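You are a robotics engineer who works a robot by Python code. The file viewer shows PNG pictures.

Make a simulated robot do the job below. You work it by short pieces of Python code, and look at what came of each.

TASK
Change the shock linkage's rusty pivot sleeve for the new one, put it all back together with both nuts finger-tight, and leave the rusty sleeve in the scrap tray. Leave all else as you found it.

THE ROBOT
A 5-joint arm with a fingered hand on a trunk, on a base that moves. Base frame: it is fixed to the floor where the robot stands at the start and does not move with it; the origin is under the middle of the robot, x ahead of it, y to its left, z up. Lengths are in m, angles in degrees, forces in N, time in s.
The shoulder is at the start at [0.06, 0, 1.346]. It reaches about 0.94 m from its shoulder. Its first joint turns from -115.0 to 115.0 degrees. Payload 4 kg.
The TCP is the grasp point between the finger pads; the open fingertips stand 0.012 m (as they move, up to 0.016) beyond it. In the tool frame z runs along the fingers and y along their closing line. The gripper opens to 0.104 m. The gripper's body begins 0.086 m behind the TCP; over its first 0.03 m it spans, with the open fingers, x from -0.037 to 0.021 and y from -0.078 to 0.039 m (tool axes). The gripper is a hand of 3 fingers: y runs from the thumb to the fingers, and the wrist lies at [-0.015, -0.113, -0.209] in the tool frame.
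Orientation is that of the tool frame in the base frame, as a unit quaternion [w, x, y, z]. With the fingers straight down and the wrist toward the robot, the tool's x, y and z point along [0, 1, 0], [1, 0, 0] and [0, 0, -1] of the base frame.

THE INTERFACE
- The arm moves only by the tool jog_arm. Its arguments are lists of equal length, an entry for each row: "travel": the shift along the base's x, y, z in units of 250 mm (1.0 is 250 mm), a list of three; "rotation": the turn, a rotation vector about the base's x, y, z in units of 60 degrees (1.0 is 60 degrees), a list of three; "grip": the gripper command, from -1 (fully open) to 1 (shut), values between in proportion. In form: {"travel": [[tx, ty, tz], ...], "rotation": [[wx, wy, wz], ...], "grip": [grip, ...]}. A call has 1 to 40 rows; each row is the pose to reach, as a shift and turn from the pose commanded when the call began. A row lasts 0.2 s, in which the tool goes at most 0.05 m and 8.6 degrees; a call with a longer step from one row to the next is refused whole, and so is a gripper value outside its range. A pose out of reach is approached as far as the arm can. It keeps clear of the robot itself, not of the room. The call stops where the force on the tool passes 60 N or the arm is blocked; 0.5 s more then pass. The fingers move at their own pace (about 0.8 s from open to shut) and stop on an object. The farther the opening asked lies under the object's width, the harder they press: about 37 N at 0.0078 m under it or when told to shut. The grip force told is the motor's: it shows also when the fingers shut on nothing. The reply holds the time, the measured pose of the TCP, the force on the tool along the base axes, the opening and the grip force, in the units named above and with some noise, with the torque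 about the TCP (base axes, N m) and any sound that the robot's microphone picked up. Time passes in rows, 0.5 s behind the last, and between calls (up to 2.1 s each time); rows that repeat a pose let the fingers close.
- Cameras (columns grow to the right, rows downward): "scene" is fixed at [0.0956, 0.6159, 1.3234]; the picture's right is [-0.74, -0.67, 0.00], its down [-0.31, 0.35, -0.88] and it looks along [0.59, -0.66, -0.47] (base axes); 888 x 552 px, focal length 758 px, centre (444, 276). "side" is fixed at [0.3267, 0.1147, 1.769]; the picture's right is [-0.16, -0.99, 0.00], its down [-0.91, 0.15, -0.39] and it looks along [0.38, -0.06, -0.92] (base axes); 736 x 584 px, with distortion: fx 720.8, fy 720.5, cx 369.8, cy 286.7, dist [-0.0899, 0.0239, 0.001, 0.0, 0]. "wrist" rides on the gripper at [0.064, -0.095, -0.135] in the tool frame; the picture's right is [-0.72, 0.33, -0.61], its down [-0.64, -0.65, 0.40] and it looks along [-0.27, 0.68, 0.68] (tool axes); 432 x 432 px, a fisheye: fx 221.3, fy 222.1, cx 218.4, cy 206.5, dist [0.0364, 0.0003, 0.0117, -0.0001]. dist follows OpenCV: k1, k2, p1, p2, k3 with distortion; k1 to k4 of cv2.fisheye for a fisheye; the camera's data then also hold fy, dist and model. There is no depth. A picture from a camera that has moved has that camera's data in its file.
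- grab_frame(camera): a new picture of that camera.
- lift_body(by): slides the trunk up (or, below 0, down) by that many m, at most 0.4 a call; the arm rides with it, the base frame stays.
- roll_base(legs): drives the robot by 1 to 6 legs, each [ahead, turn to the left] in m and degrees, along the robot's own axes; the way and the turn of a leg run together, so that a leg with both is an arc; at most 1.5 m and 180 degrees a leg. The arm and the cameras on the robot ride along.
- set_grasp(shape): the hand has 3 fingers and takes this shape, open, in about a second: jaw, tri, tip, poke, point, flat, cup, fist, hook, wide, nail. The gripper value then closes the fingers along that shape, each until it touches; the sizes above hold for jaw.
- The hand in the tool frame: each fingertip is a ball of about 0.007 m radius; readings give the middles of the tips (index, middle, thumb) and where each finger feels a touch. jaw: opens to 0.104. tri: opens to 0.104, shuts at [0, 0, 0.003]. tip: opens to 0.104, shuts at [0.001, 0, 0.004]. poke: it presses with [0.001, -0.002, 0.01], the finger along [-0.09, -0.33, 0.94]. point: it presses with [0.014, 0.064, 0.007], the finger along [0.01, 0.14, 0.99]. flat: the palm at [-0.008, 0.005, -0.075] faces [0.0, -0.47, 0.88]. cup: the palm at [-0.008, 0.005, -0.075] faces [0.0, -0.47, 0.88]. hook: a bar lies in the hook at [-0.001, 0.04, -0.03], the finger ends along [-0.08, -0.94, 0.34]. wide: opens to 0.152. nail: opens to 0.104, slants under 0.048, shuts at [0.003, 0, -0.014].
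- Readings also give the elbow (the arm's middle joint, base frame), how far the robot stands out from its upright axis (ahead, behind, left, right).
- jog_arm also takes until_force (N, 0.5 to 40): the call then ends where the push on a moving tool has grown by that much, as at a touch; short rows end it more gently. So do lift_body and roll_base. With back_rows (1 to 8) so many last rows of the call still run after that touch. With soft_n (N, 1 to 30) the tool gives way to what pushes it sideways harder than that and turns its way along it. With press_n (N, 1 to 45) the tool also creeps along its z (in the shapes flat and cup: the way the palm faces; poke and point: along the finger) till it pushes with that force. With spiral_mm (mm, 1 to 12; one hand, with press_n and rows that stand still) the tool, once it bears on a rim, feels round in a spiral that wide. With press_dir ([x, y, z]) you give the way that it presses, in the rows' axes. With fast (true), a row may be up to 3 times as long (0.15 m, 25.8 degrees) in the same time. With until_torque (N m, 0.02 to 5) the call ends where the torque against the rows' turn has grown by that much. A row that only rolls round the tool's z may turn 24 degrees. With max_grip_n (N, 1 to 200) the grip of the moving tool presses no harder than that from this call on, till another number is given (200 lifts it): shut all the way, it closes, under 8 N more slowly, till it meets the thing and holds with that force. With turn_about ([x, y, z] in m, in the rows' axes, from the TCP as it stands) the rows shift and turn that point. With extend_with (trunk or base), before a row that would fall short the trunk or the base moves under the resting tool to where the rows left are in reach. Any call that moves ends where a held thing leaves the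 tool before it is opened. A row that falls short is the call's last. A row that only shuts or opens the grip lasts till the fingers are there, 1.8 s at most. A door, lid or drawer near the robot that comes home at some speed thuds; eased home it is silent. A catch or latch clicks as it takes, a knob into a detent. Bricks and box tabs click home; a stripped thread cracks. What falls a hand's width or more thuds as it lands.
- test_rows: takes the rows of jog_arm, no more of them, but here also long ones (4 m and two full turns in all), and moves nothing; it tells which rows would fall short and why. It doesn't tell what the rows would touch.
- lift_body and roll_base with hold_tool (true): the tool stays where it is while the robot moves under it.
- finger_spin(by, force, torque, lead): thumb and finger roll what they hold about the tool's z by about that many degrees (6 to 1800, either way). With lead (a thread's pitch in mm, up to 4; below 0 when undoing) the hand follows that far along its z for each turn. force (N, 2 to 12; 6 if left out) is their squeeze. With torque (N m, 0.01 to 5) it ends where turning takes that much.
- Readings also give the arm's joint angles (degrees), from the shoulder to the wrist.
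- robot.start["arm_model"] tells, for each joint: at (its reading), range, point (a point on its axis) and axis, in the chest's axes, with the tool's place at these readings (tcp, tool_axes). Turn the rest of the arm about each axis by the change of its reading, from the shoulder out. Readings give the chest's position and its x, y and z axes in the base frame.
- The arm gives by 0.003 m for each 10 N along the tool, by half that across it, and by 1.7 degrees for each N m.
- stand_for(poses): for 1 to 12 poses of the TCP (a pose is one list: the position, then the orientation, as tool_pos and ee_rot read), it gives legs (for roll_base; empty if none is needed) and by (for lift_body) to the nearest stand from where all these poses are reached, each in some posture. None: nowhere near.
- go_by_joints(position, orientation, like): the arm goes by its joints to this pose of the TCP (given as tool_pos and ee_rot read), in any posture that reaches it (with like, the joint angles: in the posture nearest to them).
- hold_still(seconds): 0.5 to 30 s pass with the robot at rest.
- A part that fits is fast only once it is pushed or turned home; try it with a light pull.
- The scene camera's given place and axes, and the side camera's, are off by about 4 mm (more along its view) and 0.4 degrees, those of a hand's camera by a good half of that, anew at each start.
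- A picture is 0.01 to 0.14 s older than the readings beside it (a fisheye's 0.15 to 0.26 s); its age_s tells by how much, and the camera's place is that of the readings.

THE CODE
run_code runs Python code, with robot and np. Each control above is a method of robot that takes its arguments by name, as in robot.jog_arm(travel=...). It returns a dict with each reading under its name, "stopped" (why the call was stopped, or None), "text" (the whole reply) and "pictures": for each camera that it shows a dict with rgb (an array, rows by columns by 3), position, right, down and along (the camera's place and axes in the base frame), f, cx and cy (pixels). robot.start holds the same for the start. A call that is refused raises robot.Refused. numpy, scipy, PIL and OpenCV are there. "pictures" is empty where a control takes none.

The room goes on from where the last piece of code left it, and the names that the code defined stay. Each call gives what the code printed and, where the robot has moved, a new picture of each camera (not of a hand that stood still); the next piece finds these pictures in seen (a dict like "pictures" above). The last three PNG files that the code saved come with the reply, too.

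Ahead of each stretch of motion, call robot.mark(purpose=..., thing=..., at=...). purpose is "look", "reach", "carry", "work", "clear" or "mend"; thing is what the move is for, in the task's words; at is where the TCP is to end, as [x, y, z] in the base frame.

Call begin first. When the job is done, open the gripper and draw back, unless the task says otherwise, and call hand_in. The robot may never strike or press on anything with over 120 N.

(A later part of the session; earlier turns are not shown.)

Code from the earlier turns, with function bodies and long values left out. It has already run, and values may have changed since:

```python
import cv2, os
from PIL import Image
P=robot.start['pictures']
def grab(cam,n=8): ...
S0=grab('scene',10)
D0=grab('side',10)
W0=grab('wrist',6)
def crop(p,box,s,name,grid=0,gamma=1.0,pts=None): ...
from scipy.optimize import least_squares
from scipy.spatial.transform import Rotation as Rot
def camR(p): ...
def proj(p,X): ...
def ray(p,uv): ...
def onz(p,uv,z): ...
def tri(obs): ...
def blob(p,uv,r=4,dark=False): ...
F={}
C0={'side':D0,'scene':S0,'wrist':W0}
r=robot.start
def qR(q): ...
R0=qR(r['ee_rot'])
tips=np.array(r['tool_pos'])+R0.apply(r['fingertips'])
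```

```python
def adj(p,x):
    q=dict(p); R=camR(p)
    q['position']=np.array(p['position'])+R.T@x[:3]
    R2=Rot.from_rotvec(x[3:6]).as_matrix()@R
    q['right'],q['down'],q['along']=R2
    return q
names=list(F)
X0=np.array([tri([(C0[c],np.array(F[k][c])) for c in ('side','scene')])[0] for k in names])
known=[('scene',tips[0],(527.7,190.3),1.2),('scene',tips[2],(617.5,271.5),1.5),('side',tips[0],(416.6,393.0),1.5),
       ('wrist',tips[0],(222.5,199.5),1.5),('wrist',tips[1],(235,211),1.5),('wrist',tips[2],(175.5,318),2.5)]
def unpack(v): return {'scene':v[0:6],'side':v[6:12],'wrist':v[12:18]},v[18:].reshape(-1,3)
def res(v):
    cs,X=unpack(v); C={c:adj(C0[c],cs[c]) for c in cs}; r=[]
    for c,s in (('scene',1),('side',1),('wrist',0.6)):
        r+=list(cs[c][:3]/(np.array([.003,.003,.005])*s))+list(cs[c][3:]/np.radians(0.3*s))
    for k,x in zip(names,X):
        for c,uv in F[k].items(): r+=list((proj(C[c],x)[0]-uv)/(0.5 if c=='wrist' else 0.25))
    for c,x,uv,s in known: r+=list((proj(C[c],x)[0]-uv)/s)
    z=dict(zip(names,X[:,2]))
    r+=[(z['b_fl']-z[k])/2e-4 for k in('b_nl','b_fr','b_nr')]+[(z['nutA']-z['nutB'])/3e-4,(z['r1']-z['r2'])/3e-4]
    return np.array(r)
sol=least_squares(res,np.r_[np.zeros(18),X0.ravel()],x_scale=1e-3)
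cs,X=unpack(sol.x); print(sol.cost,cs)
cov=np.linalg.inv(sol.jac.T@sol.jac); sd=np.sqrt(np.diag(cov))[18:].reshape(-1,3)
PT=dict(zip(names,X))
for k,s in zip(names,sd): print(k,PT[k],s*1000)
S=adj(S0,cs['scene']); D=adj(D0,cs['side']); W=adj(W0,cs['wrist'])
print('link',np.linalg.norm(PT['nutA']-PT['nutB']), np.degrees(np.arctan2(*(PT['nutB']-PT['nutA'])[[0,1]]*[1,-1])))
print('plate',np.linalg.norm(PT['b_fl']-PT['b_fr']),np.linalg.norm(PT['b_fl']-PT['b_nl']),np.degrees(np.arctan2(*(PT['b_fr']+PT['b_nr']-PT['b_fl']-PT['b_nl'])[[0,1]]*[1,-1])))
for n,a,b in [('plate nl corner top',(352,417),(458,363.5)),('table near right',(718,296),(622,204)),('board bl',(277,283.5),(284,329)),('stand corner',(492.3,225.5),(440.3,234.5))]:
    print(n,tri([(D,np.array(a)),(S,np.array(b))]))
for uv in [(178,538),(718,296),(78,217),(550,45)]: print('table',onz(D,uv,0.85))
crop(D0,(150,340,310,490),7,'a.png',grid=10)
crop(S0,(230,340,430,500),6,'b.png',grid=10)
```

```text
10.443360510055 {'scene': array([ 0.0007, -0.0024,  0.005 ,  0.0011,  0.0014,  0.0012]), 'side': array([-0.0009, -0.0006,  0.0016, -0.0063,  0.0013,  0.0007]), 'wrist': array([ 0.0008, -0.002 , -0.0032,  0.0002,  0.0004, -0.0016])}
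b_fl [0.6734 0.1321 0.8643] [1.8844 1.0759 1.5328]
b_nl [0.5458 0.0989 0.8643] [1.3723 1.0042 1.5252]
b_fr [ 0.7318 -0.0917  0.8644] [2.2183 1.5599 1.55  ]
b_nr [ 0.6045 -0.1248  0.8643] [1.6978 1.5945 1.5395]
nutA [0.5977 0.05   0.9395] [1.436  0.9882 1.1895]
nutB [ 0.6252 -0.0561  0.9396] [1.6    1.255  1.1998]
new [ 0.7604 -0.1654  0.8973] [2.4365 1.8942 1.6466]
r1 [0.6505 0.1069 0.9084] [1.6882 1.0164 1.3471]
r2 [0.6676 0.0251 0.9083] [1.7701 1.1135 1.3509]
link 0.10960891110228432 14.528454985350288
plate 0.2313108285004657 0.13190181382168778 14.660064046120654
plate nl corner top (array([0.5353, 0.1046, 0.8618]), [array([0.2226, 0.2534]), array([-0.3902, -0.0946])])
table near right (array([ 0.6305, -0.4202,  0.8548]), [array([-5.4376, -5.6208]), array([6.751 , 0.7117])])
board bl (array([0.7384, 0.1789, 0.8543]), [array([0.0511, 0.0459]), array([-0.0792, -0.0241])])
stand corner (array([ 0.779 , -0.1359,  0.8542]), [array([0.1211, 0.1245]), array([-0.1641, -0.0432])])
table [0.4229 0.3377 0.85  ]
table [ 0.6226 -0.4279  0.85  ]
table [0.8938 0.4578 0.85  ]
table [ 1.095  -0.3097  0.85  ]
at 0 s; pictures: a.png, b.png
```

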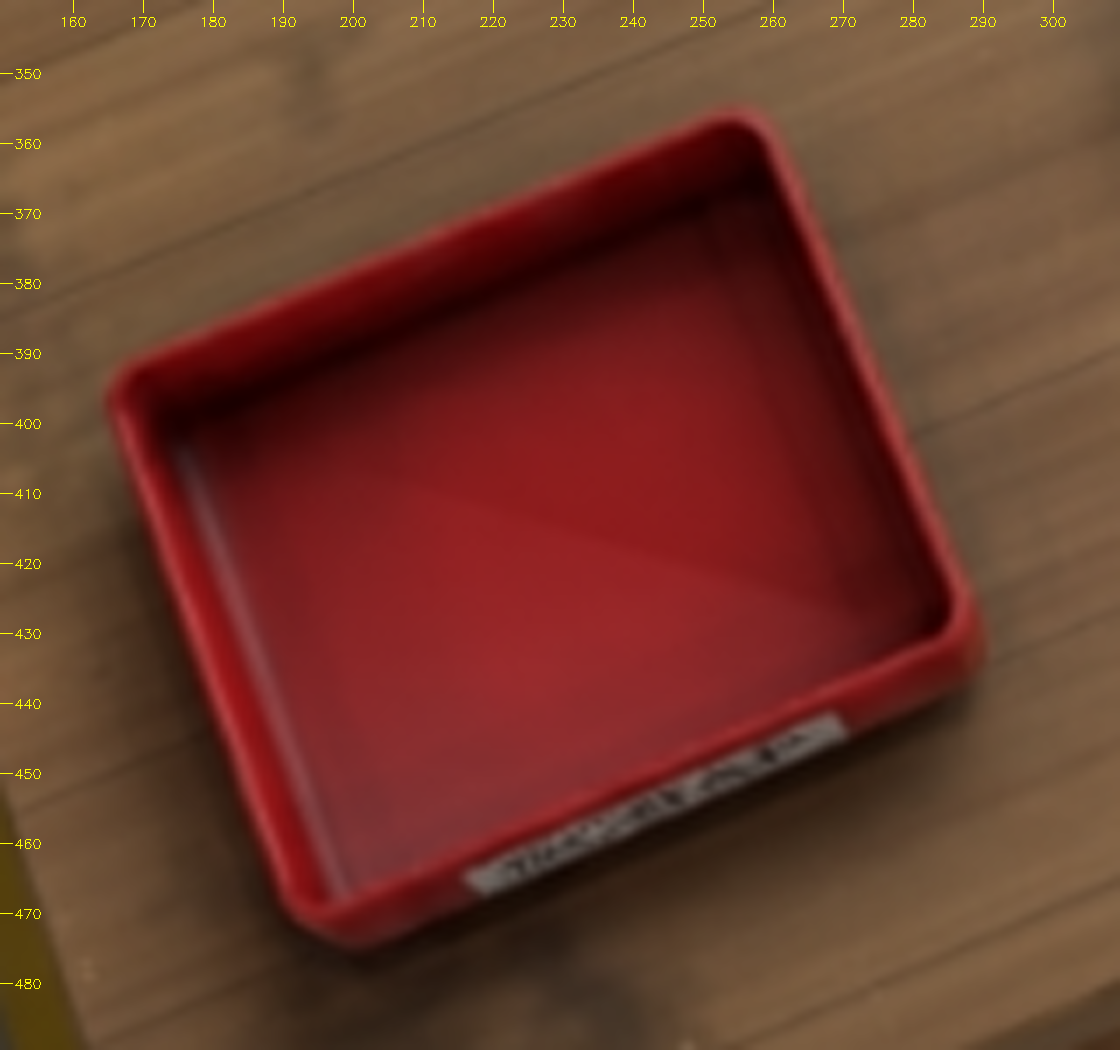

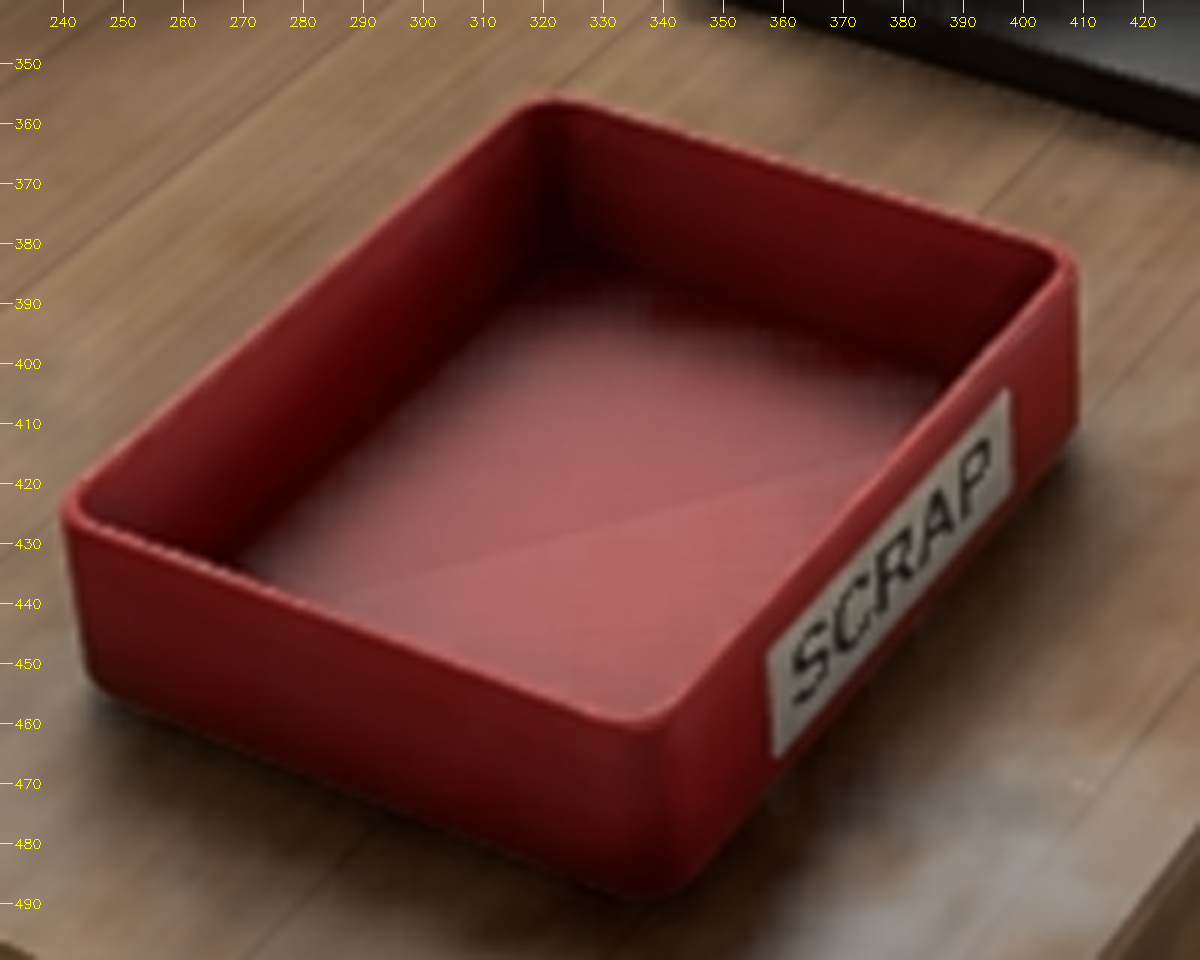

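```python
def circ(c,z,d,n=48):
    a=np.linspace(0,2*np.pi,n,endpoint=False)
    return np.stack([c[0]+d/2*np.cos(a),c[1]+d/2*np.sin(a),np.full(n,z)],1)
TR=[tri([(D,np.array(a)),(S,np.array(b))]) for a,b in [((256.5,356),(320.5,355.5)),((166.5,395),(241,424.5)),((193,470),(336.5,460)),((286.5,428),(407,382))]]
for t in TR: print(t)
TRAY=np.mean([t[0] for t in TR],0); print(TRAY)
A=PT['nutA'];B=PT['nutB'];N=PT['new']
pts=np.vstack([circ(A,.9395,.0185,24),circ(A,.9295,.026),circ(A,.9195,.026),circ(A,.9085,.022),circ(A,.9085,.032),circ(A,.8785,.032),
  circ(B,.9395,.0185,24),circ(B,.9295,.026),circ(B,.9195,.026),circ(B,.8785,.020),circ(B,.8785,.026),
  circ(N,.8973,.022),circ(N,.8863,.022),circ(N,.8725,.032),circ(N,.8545,.032)])
crop(S0,(425,195,510,335),12,'a.png',grid=10,gamma=0.8,pts=proj(S,pts))
crop(D0,(365,295,490,380),12,'b.png',grid=10,gamma=0.8,pts=proj(D,pts))
c1=crop(D0,(300,185,385,225),10,None,gamma=0.7);c2=crop(D0,(415,97,450,127),16,None,gamma=0.7);c3=crop(D0,(338,190,365,215),16,None,gamma=0.7); c4=crop(D0,(488,205,545,260),12,None,gamma=0.8,pts=proj(D,pts))
def mosaic(L,name):
    h=max(c.shape[0] for c in L)
    Image.fromarray(np.hstack([np.pad(c,((0,h-c.shape[0]),(0,6),(0,0))) for c in L])).save(name)
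mosaic([c2,c3,c4],'c.png')
```

```text
(array([0.6277, 0.2138, 0.885 ]), [array([0.2381, 0.2241]), array([-0.3952, -0.1136])])
(array([0.595 , 0.3325, 0.8845]), [array([-0.1362, -0.1159]), array([0.2457, 0.0685])])
(array([0.4961, 0.3057, 0.8844]), [array([0.0146, 0.0146]), array([-0.0287, -0.0075])])
(array([0.5294, 0.1869, 0.8849]), [array([0.0935, 0.1007]), array([-0.1683, -0.0434])])
[0.5621 0.2597 0.8847]
at 0 s; pictures: a.png, b.png, c.png
```

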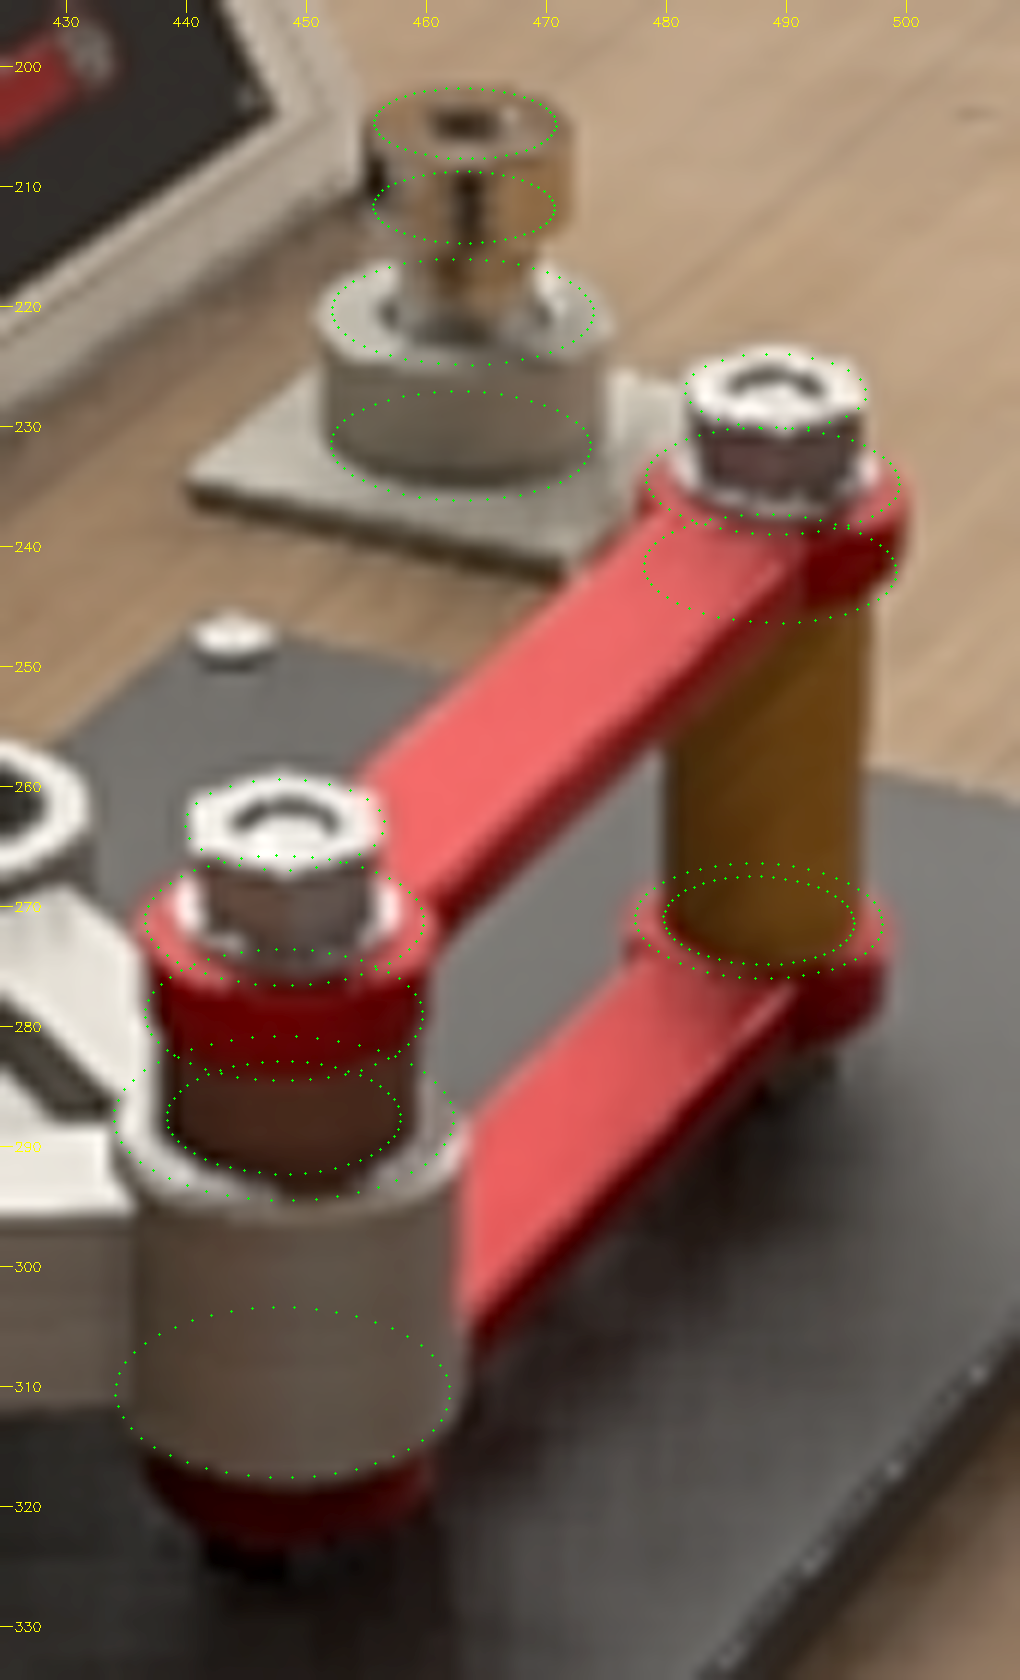

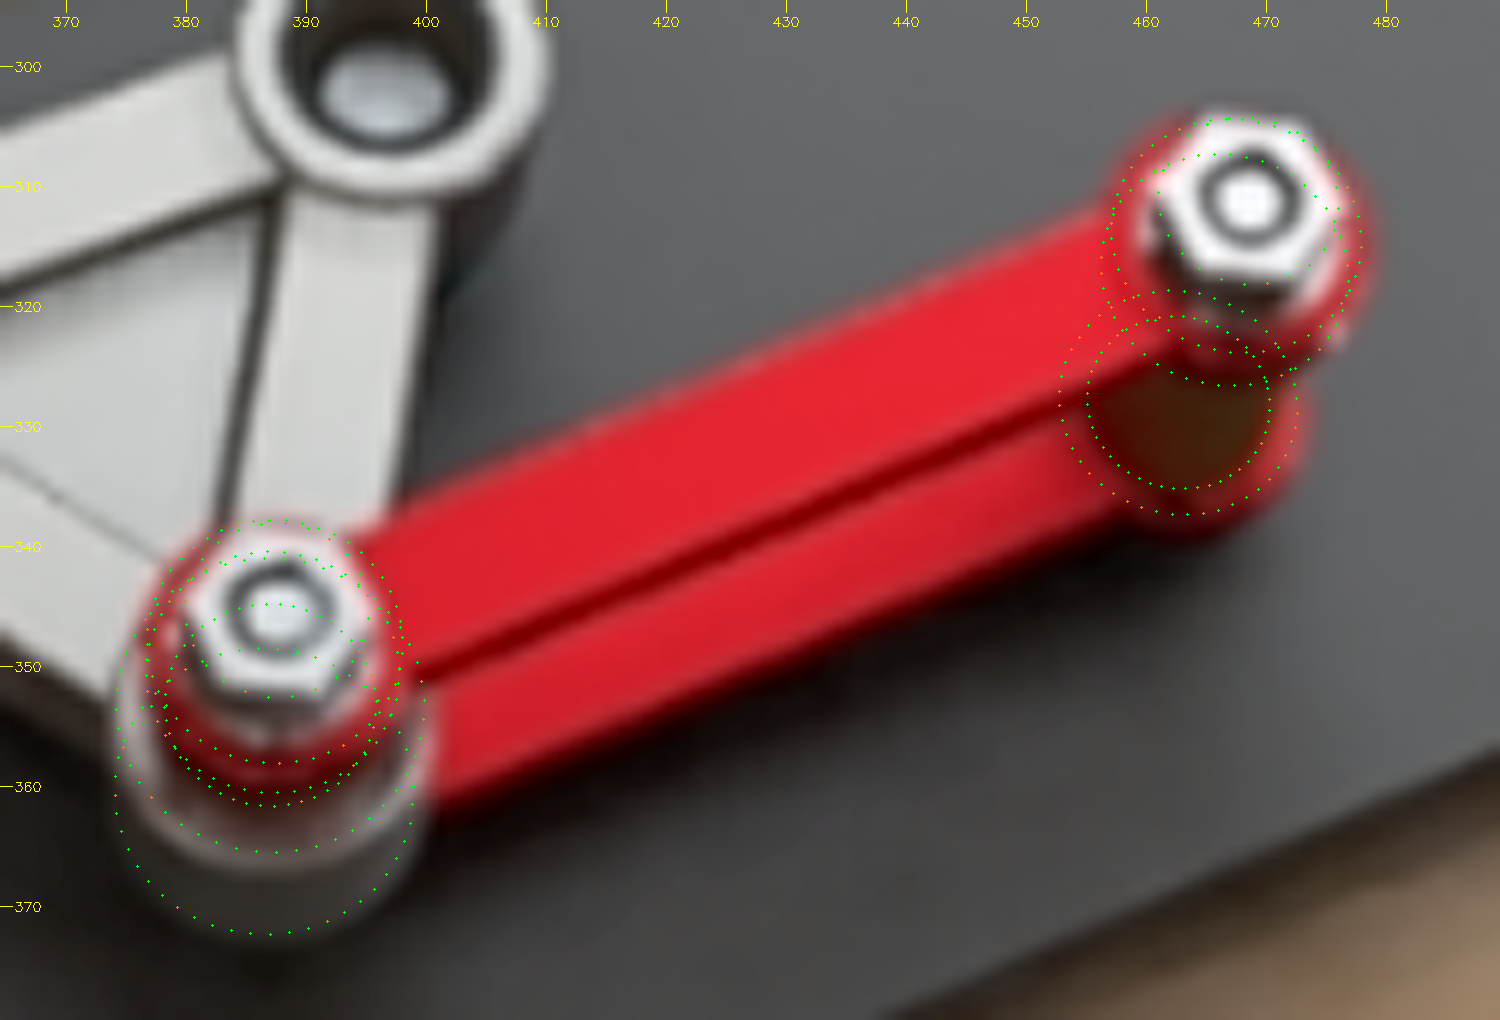

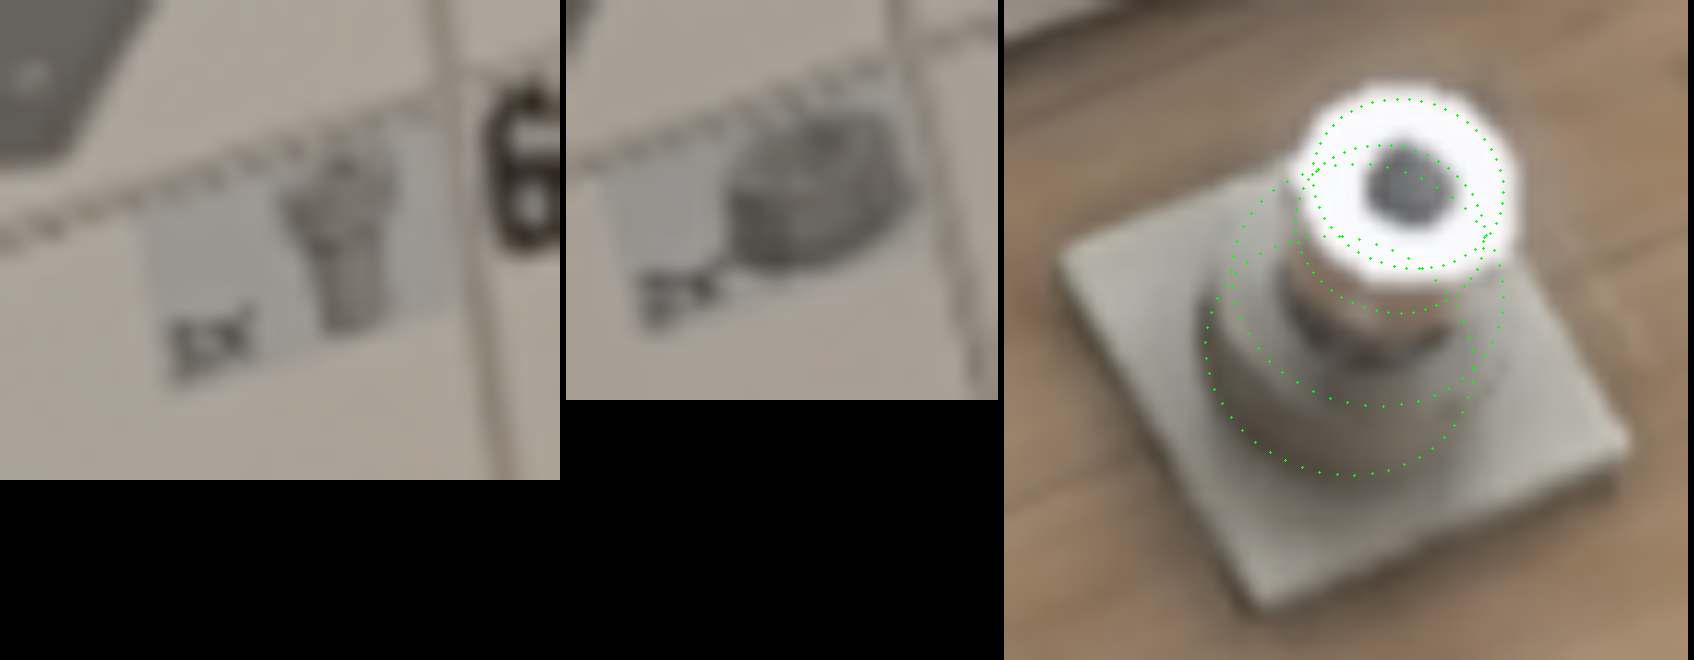

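```python
for n,uv in [('cart wheel 1',(650,338)),('cart wheel 2',(866,392))]: print(n,onz(S,uv,0))
AM=robot.start['arm_model']
def fk(q,r):
    p=np.array(AM['tcp'],float); ax=np.array(AM['tool_axes'],float)
    R=Rot.from_matrix(ax.T)
    for i in range(6,-1,-1):
        a=np.array(AM['axis'][i],float)
        if np.linalg.norm(a)<0.5: continue
        T=Rot.from_rotvec(a/np.linalg.norm(a)*np.radians(q[i]-AM['at'][i])); c=np.array(AM['point'][i])
        p=T.apply(p-c)+c; R=T*R
    Rc=Rot.from_matrix(np.array(r['chest axes']).T)
    return Rc.apply(p)+r['chest position'],Rc*R
r=robot.start
p,R=fk(r['joint angles'],r); print(p,r['tool_pos'],np.degrees((R*qR(r['ee_rot']).inv()).as_rotvec()))
p,R=fk([0,59.18,0,145.95,0,-90.73,0],r); print(p,R.as_matrix().T)
ang=np.radians(14.6); U=np.array([np.cos(ang),np.sin(ang),0]); V=np.array([-np.sin(ang),np.cos(ang),0])
M=(A+B)/2; print('M',M,M@U,M@V)
def Rdown(yaw): 
    return Rot.from_euler('z',yaw)*Rot.from_matrix(np.array([[0,1,0],[1,0,0],[0,0,-1.]]).T)
def toq(R): 
    x=R.as_quat(); return [float(x[3]),float(x[0]),float(x[1]),float(x[2])]
print(robot.stand_for(poses=[[M[0],M[1],0.929]+toq(Rdown(ang))]))
```

```text
cart wheel 1 [ 0.9851 -1.365   0.    ]
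cart wheel 2 [ 0.3812 -1.5231  0.    ]
[0.4533 0.0303 1.0225] [0.4527, 0.0315, 1.0222] [ 0.0082 -0.0186 -0.0115]
[0.4544 0.015  1.0221] [[-0.      1.     -0.    ]
 [ 0.8781  0.      0.4785]
 [ 0.4785 -0.     -0.8781]]
M [ 0.6114 -0.0031  0.9396] 0.59091985870037 -0.15708887628952226
{'stopped': None, 'text': 'legs: [[0.0, -90.0], [0.15, 0.0], [0.0, 90.0]]\nby: 0.0', 'legs': [[0.0, -90.0], [0.15, 0.0], [0.0, 90.0]], 'by': 0.0, 'pictures': {}}
at 0 s; pictures: scene, wrist, side
```

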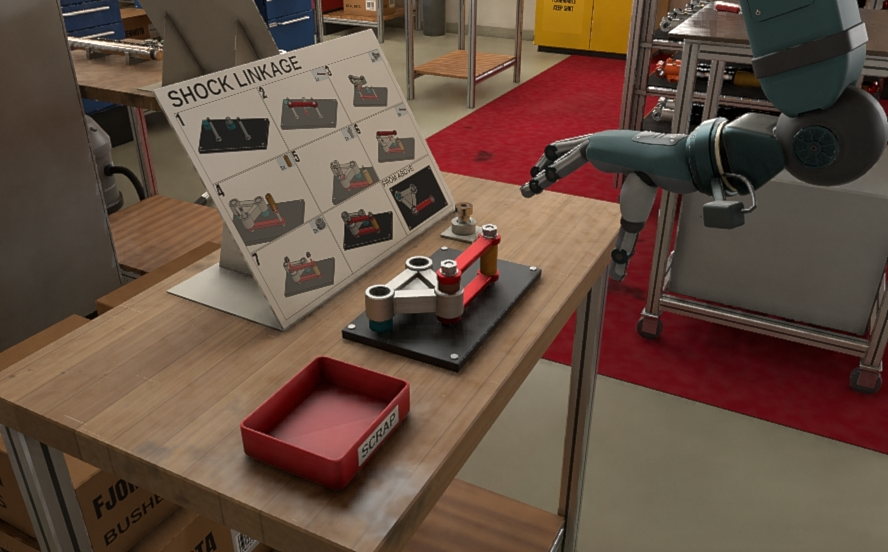

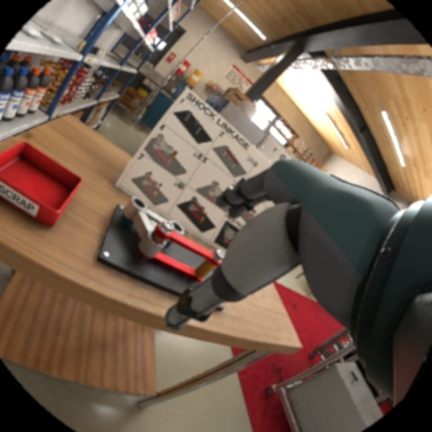

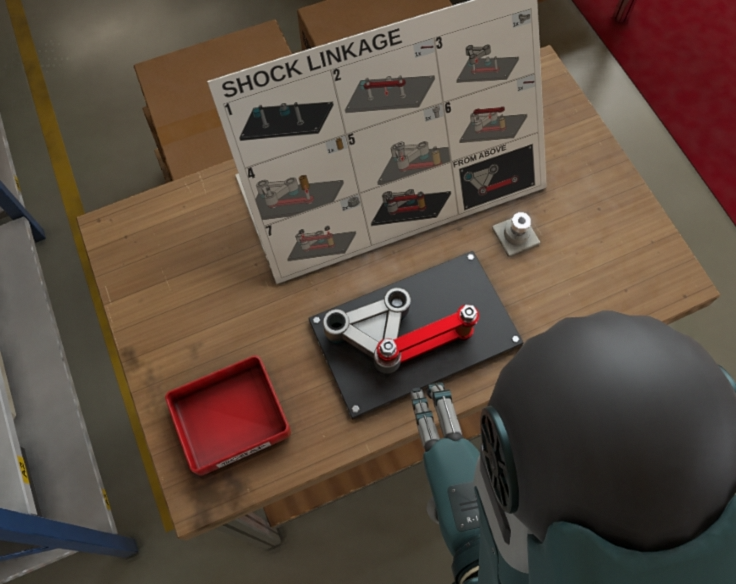

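```python
robot.mark(purpose='reach',thing='nuts and upper link of the shock linkage (stand square to it)',at=[0.508,-0.014,1.022])
r=robot.roll_base(legs=[[0,-64],[0.1755,0],[0,78.6]])
print(r['text'])
r=robot.set_grasp(shape='tip')
print(r['text'])
```

```text
time_s: 7.5
tool_pos: [0.508, -0.0024, 1.0221]
ee_rot: [0.131, 0.582, 0.774, 0.21]
ft_force: [0.2, -0.4, 0.1]
ft_torque: [-0.04, -0.01, 0.01]
opening: 0.1035
grasp_force: 0.1
shape: jaw
fingertips: [[0.0065, 0.0577, 0.0032], [-0.0105, 0.0597, 0.0036], [0.0004, -0.0594, 0.001]]
joint angles: [-2.0, 59.2, 0.0, 146.0, 0.0, -90.8, 2.6]
elbow: [0.4367, -0.0465, 1.4881]
trunk travel left (down, up): [-0.859, 0.131]
robot x, y, heading: [0.0833, -0.1539, 16.0]
stands out: [0.516, 0.286, 0.326, 0.326]
chest position: [0.0815, -0.1569, 1.3452]
chest axes: [[0.9619, 0.2736, 0.0], [-0.2736, 0.9619, 0.0], [0.0, 0.0, 1.0]]
time_s: 8.4
tool_pos: [0.5081, -0.0027, 1.0221]
ee_rot: [0.131, 0.582, 0.774, 0.21]
ft_force: [0.6, 1.3, 0.1]
ft_torque: [0.04, 0.04, 0.0]
opening: 0.1029
grasp_force: 0.1
shape: tip
fingertips: [[0.0007, 0.0579, 0.0033], [-0.0088, -0.0038, -0.043], [0.0004, -0.0594, 0.001]]
joint angles: [-2.0, 59.2, 0.0, 146.0, 0.0, -90.8, 2.6]
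elbow: [0.4367, -0.0465, 1.4881]
trunk travel left (down, up): [-0.859, 0.131]
robot x, y, heading: [0.0833, -0.1539, 15.9]
stands out: [0.515, 0.286, 0.326, 0.326]
chest position: [0.0815, -0.1568, 1.3452]
chest axes: [[0.9622, 0.2723, 0.0], [-0.2723, 0.9622, -0.0001], [0.0, 0.0001, 1.0]]
at 8 s; pictures: scene, wrist, side
```

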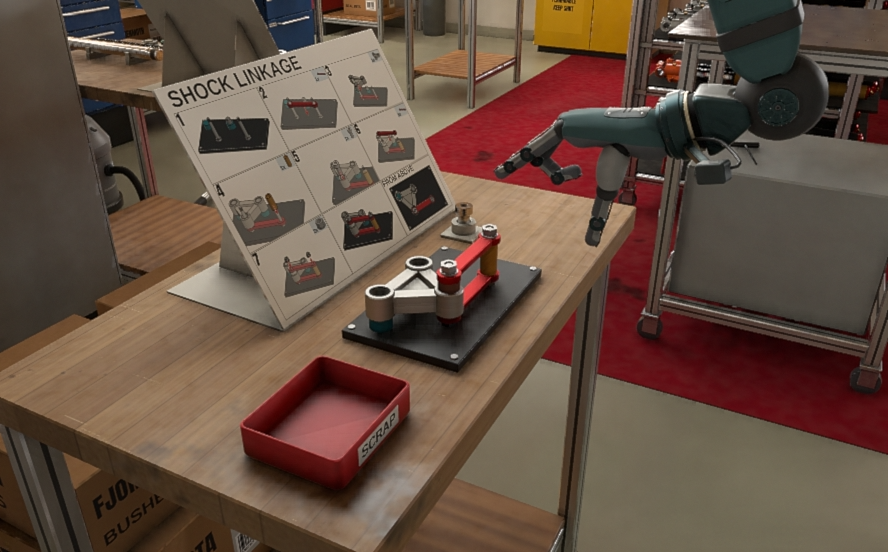

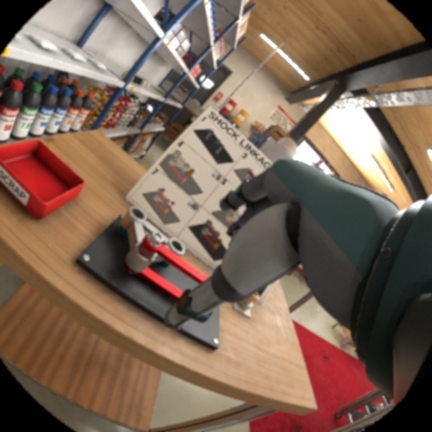

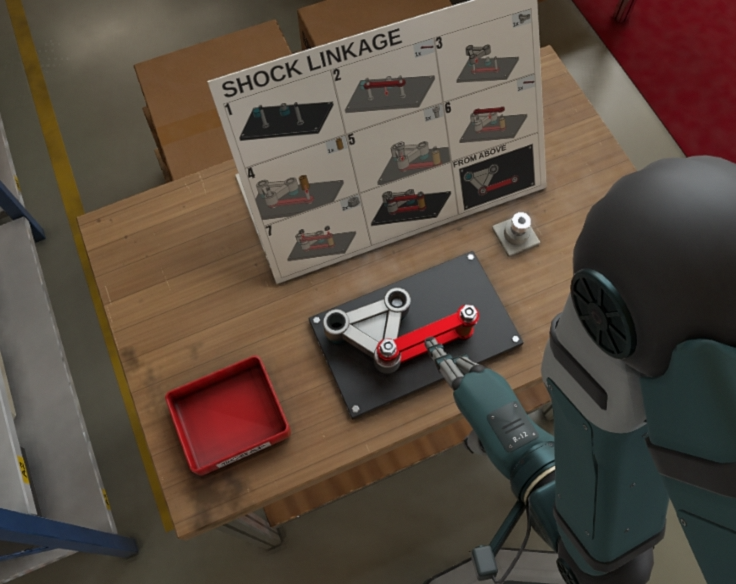

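```python
last=r
g=robot.grab_frame(camera='wrist'); print(g.keys(), g['text'])
for i in range(4):
    g=robot.grab_frame(camera='wrist'); print(g['pictures']['wrist']['position'],g['pictures']['wrist']['along'])
S1=grab('scene',8); D1=grab('side',8); W1=grab('wrist',8)
R1=qR(last['ee_rot']); tips1=np.array(last['tool_pos'])+R1.apply(last['fingertips'])
S=adj(S0,cs['scene']); D=adj(D0,cs['side']); W=adj(W1,cs['wrist'])
allp=np.array(list(PT.values()))
c1=crop(S1,(485,130,625,255),7,None,grid=10,gamma=0.7,pts=proj(S,tips1))
c2=crop(D1,(410,325,485,400),10,None,grid=10,gamma=0.7,pts=proj(D,tips1))
mosaic([c1,c2],'a.png')
crop(W1,(70,180,270,360),7,'c.png',grid=10,gamma=0.8,pts=proj(W,np.vstack([tips1,allp])))
```

```text
dict_keys(['stopped', 'text', 'taken', 'pictures']) taken
[0.3489 0.0123 1.097 ] [ 0.959   0.02   -0.2826]
[0.3489 0.0123 1.097 ] [ 0.959   0.02   -0.2826]
[0.3489 0.0123 1.097 ] [ 0.959   0.02   -0.2826]
[0.3489 0.0123 1.097 ] [ 0.959   0.02   -0.2826]
at 8 s; pictures: a.png, c.png
```

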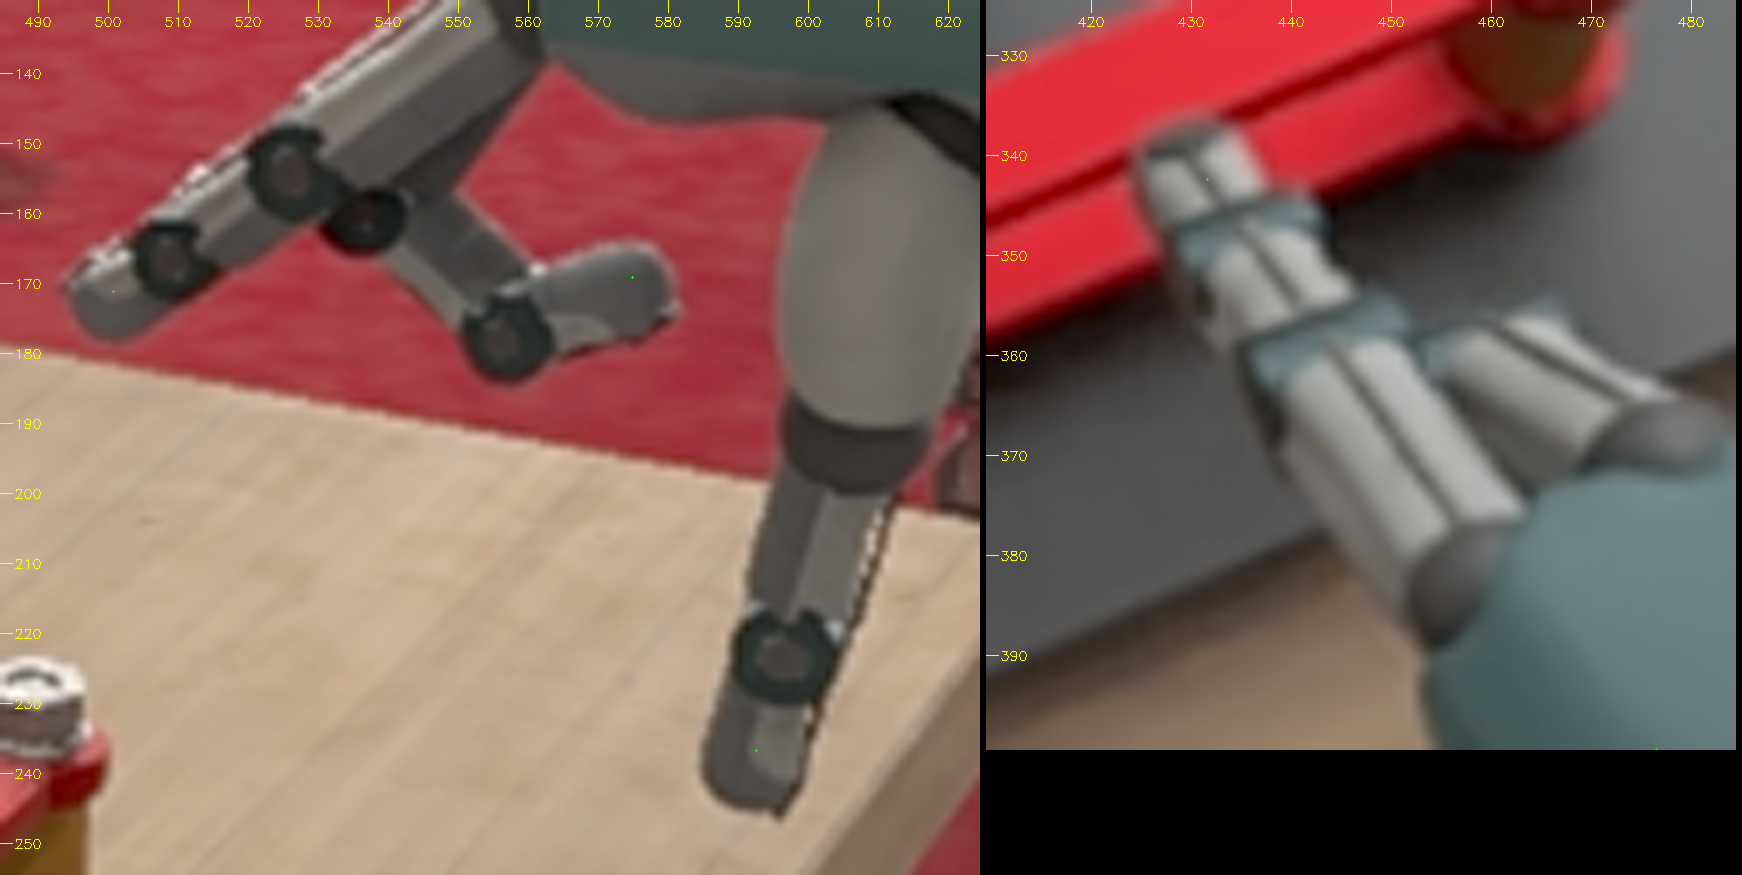

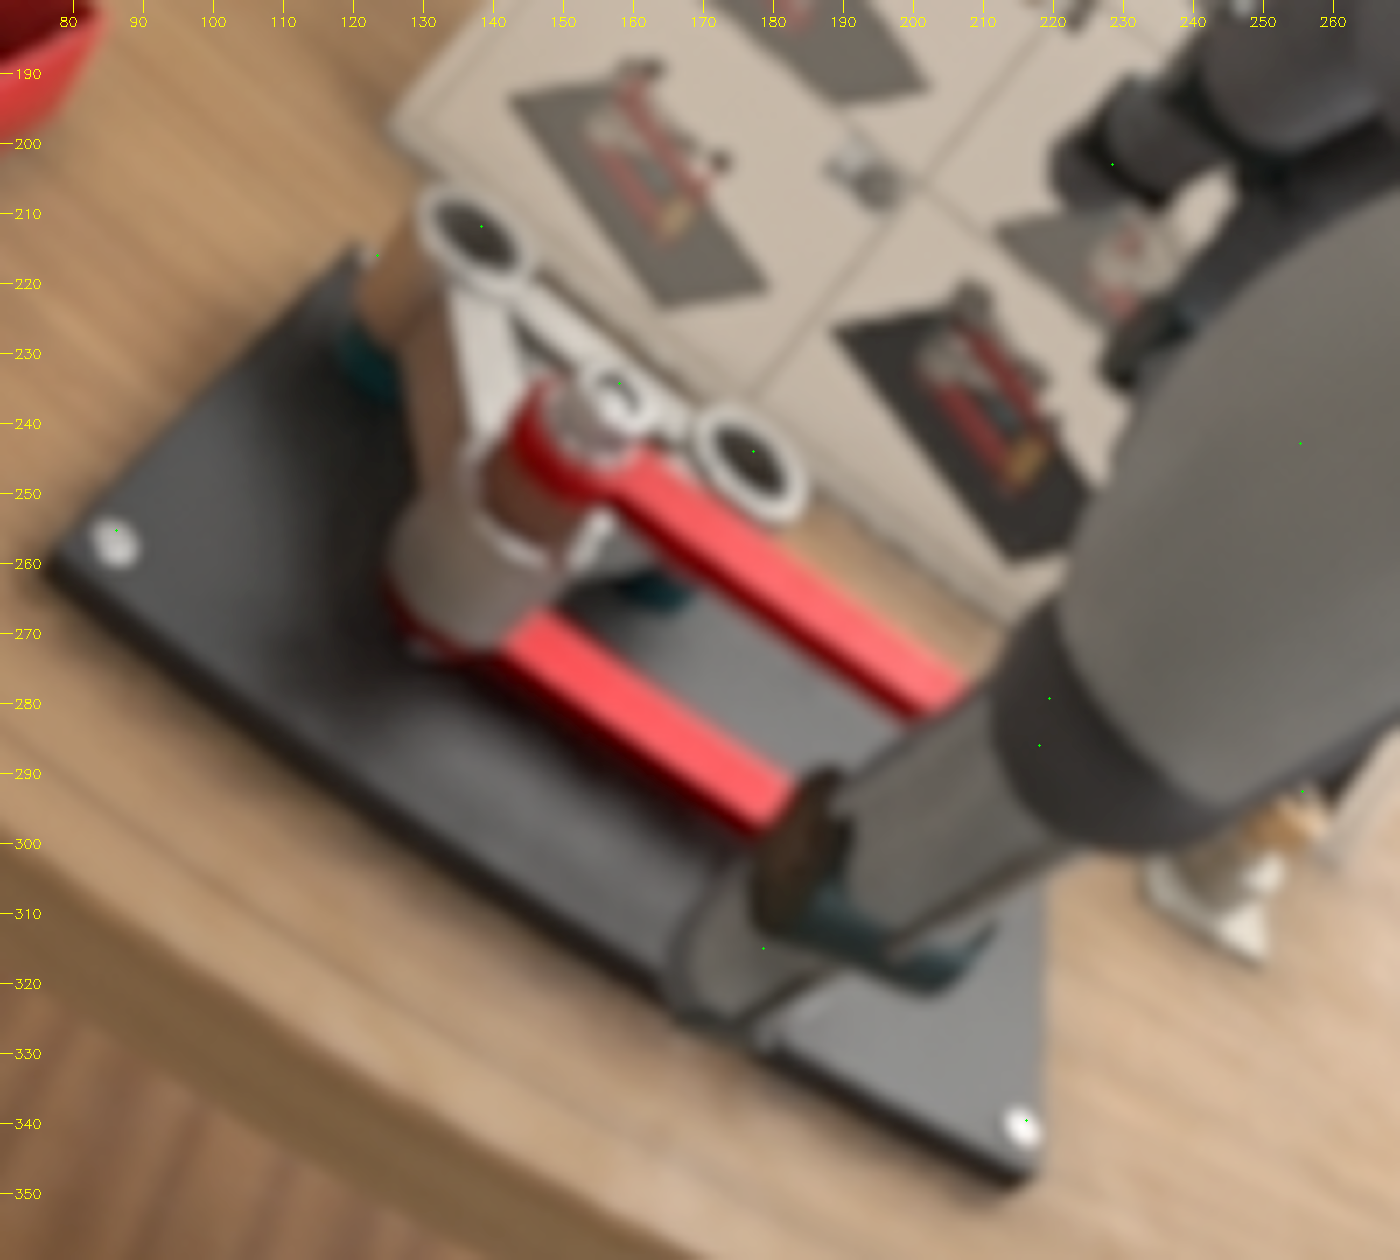

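```python
from scipy.interpolate import PchipInterpolator
import json
def Jpos(r=None):
    r=r or last
    return np.array(r['chest position'])+0.06*np.array(r['chest axes'][0])
J0=Jpos()
def yaw_at(p):
    d=np.array(p)[:2]-J0[:2]
    return np.arctan2(d[1],d[0])-np.arcsin(0.015/np.linalg.norm(d))
def Rz(p): return Rdown(yaw_at(p))
def gval(o): return float(np.clip(1-o/0.052,-1,1))
GRIP=-1.0
LOG=[]
def done(r,show=True):
    global last
    last=r; LOG.append({k:v for k,v in r.items() if k!='pictures'})
    if show:
        skip=('joint angles','elbow','trunk travel','robot x','stands out','chest','shape')
        print(' | '.join(l for l in r['text'].split('\n') if not l.startswith(skip)))
    return r
def pos(): return np.array(last['tool_pos'],float)
def rot(): return qR(last['ee_rot'])
def path(way,step=0.035,endstep=0.006,startstep=0.01,rnd=0.02,nmin=1):
    P=[pos()]+[np.array(w,float) for w in way]
    pts=[P[0]]
    for i in range(1,len(P)-1):
        a,b,c=P[i-1],P[i],P[i+1]
        la,lc=np.linalg.norm(b-a),np.linalg.norm(c-b)
        ra=min(rnd,la*0.45); rc=min(rnd,lc*0.45)
        p0=b+(a-b)/la*ra; p2=b+(c-b)/lc*rc
        for t in np.linspace(0,1,12): pts.append((1-t)**2*p0+2*t*(1-t)*b+t*t*p2)
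    pts.append(P[-1]); pts=np.array(pts)
    s=np.r_[0,np.cumsum(np.linalg.norm(np.diff(pts,axis=0),axis=1))]; L=s[-1]
    ss=np.linspace(0,L,400); acc=0.009
    v=np.minimum(step,np.minimum(np.sqrt(startstep**2+2*acc*ss),np.sqrt(endstep**2+2*acc*0.6*(L-ss))))
    t=np.r_[0,np.cumsum(np.diff(ss)/v[1:])]; n=max(int(np.ceil(t[-1])),nmin)
    sk=np.interp(np.linspace(0,t[-1],n+1)[1:],t,ss)
    return np.stack([np.interp(sk,s,pts[:,i]) for i in range(3)],1)
def rows(P,Rt=None,grip=None,gfrac=(0,0.8),extra=None):
    p0,R0=pos(),rot(); n=len(P); ex=extra if extra is not None else Rot.identity()
    e0=(Rz(p0).inv()*R0).as_rotvec(); e1=ex.as_rotvec()
    T=[];Wv=[];G=[]
    g1=GRIP if grip is None else grip
    for i,p in enumerate(P):
        s=(i+1)/n; sm=s*s*(3-2*s)
        R=R0 if Rt=='keep' else Rz(p)*Rot.from_rotvec(e0*(1-sm)+e1*sm)
        T.append(((p-p0)/0.25).tolist()); Wv.append((np.degrees((R*R0.inv()).as_rotvec())/60).tolist())
        f=np.clip((s-gfrac[0])/(gfrac[1]-gfrac[0]+1e-9),0,1); G.append(float(GRIP+(g1-GRIP)*f))
    return dict(travel=T,rotation=Wv,grip=G)
def go(way,grip=None,Rt=None,gfrac=(0,0.8),test=False,extra=None,hold=0,step=0.035,endstep=0.006,startstep=0.01,rnd=0.02,nmin=1,**kw):
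    global GRIP
    P=path(way,step,endstep,startstep,rnd,nmin); a=rows(P,Rt,grip,gfrac,extra)
    for k in a: a[k]=a[k]+[a[k][-1]]*hold
    if test: print(len(P),robot.test_rows(**a)['text']); return
    r=robot.jog_arm(**a,**kw); GRIP=a['grip'][-1]
    return done(r)
def setgrip(g,n=1,**kw):
    global GRIP
    r=robot.jog_arm(travel=[[0,0,0]]*n,rotation=[[0,0,0]]*n,grip=[g]*n,**kw); GRIP=g
    return done(r)
def tipsW(r=None):
    r=r or last
    return np.array(r['tool_pos'])+qR(r['ee_rot']).apply(r['fingertips'])
def tilt(r=None):
    r=r or last
    return np.degrees((Rz(r['tool_pos']).inv()*qR(r['ee_rot'])).as_rotvec())
print(np.degrees([yaw_at(A),yaw_at(M),yaw_at(B),yaw_at(N),yaw_at(TRAY)]))
tgt=np.array([A[0],A[1],0.964])
go([tgt+[-0.01,-0.005,0.03],tgt],grip=gval(0.036),test=True,nmin=8)
robot.mark(purpose='reach',thing='left nut (over the pivot sleeve)',at=[float(A[0]),float(A[1]),0.939])
go([tgt+[-0.01,-0.005,0.03],tgt],grip=gval(0.036),nmin=8)
print(tgt,tilt(),last['joint angles'],last['chest position'])
```

```text
[20.8274 14.4757  8.1039 -3.6837 41.9465]
8 every row is in reach
fingertips at the last pose, as now bent (base frame): [[0.652, 0.072, 0.961], [0.597, 0.04, 1.007], [0.543, 0.029, 0.962]]
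time_s: 10.5 | tool_pos: [0.5973, 0.0497, 0.9639] | ee_rot: [0.002, 0.566, 0.824, 0.0] | ft_force: [-0.4, -0.1, 0.4] | ft_torque: [0.0, -0.02, -0.02] | opening: 0.031 | grasp_force: 0.2 | fingertips: [[0.0005, 0.0157, 0.0015], [-0.0096, -0.0035, -0.0482], [0.0002, -0.0182, 0.0019]] | joints allow a turn about the tool's z of: [0.0, 0.0]
[0.5977 0.05   0.964 ] [-0.1302 -0.1887 -0.218 ] [-5.0, 53.3, 0.0, 118.6, 0.0, -29.2, -0.3] [0.0815, -0.1568, 1.3452]
at 10 s; pictures: scene, wrist, side
```

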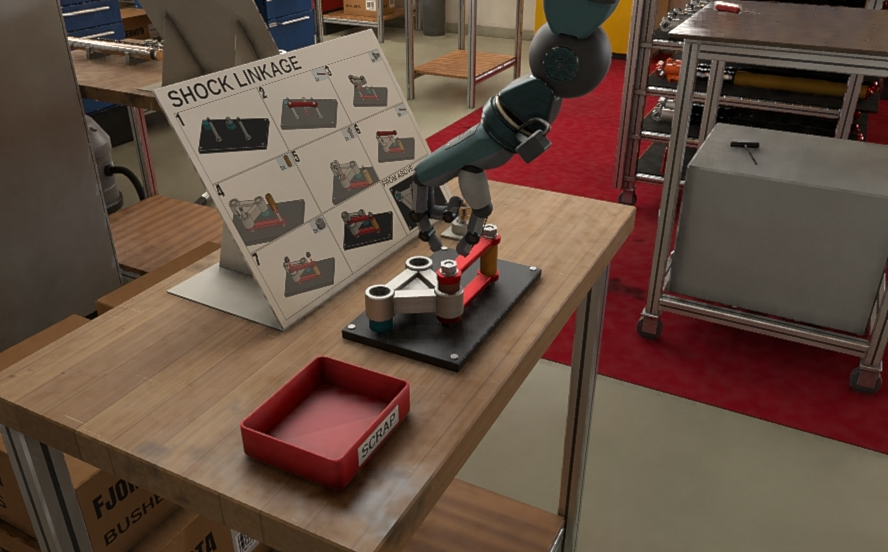

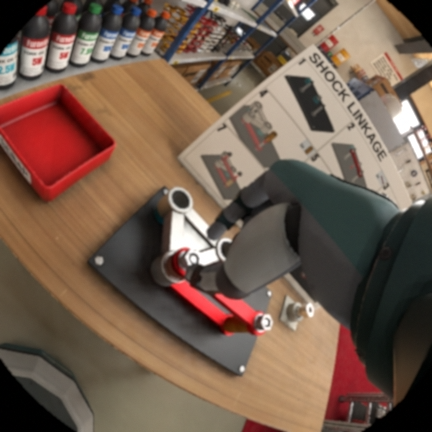

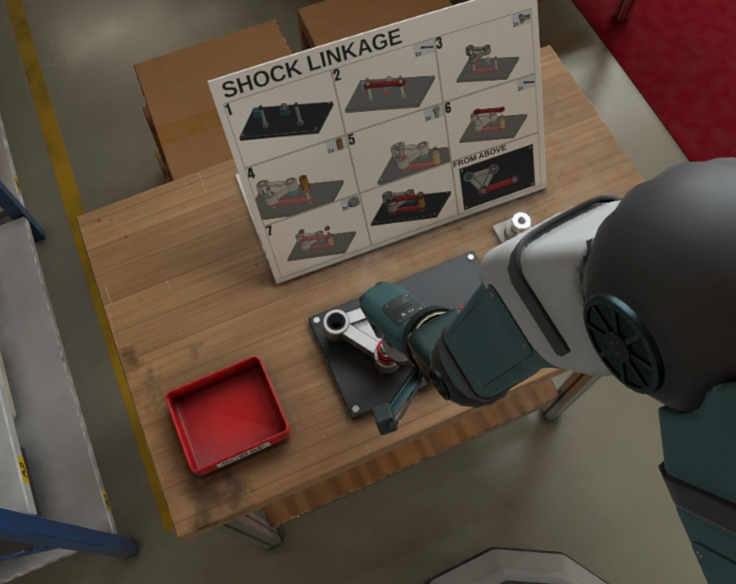

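```python
S2=grab('scene',8); D2=grab('side',8); W2=grab('wrist',8); r2=last
def ball(p,c,r=0.007,n=24):
    d=c-p['position']; d/=np.linalg.norm(d); a=np.cross(d,[0,0,1.]); a/=np.linalg.norm(a); b=np.cross(d,a)
    t=np.linspace(0,2*np.pi,n,endpoint=False)
    return proj(p,c+r*(np.outer(np.cos(t),a)+np.outer(np.sin(t),b)))
tips2=tipsW(); W=adj(W2,cs['wrist'])
c1=crop(S2,(405,190,505,300),12,'a.png',grid=10,gamma=0.7,pts=np.vstack([ball(S,t) for t in tips2]))
c2=crop(D2,(360,320,420,380),12,'b.png',grid=10,gamma=0.7,pts=np.vstack([ball(D,t) for t in tips2]))
crop(W2,(85,175,325,385),6,'c.png',grid=10,gamma=0.8,pts=np.vstack([proj(W,allp)]+[ball(W,t) for t in tips2]))
```

```text
at 10 s; pictures: a.png, b.png, c.png
```

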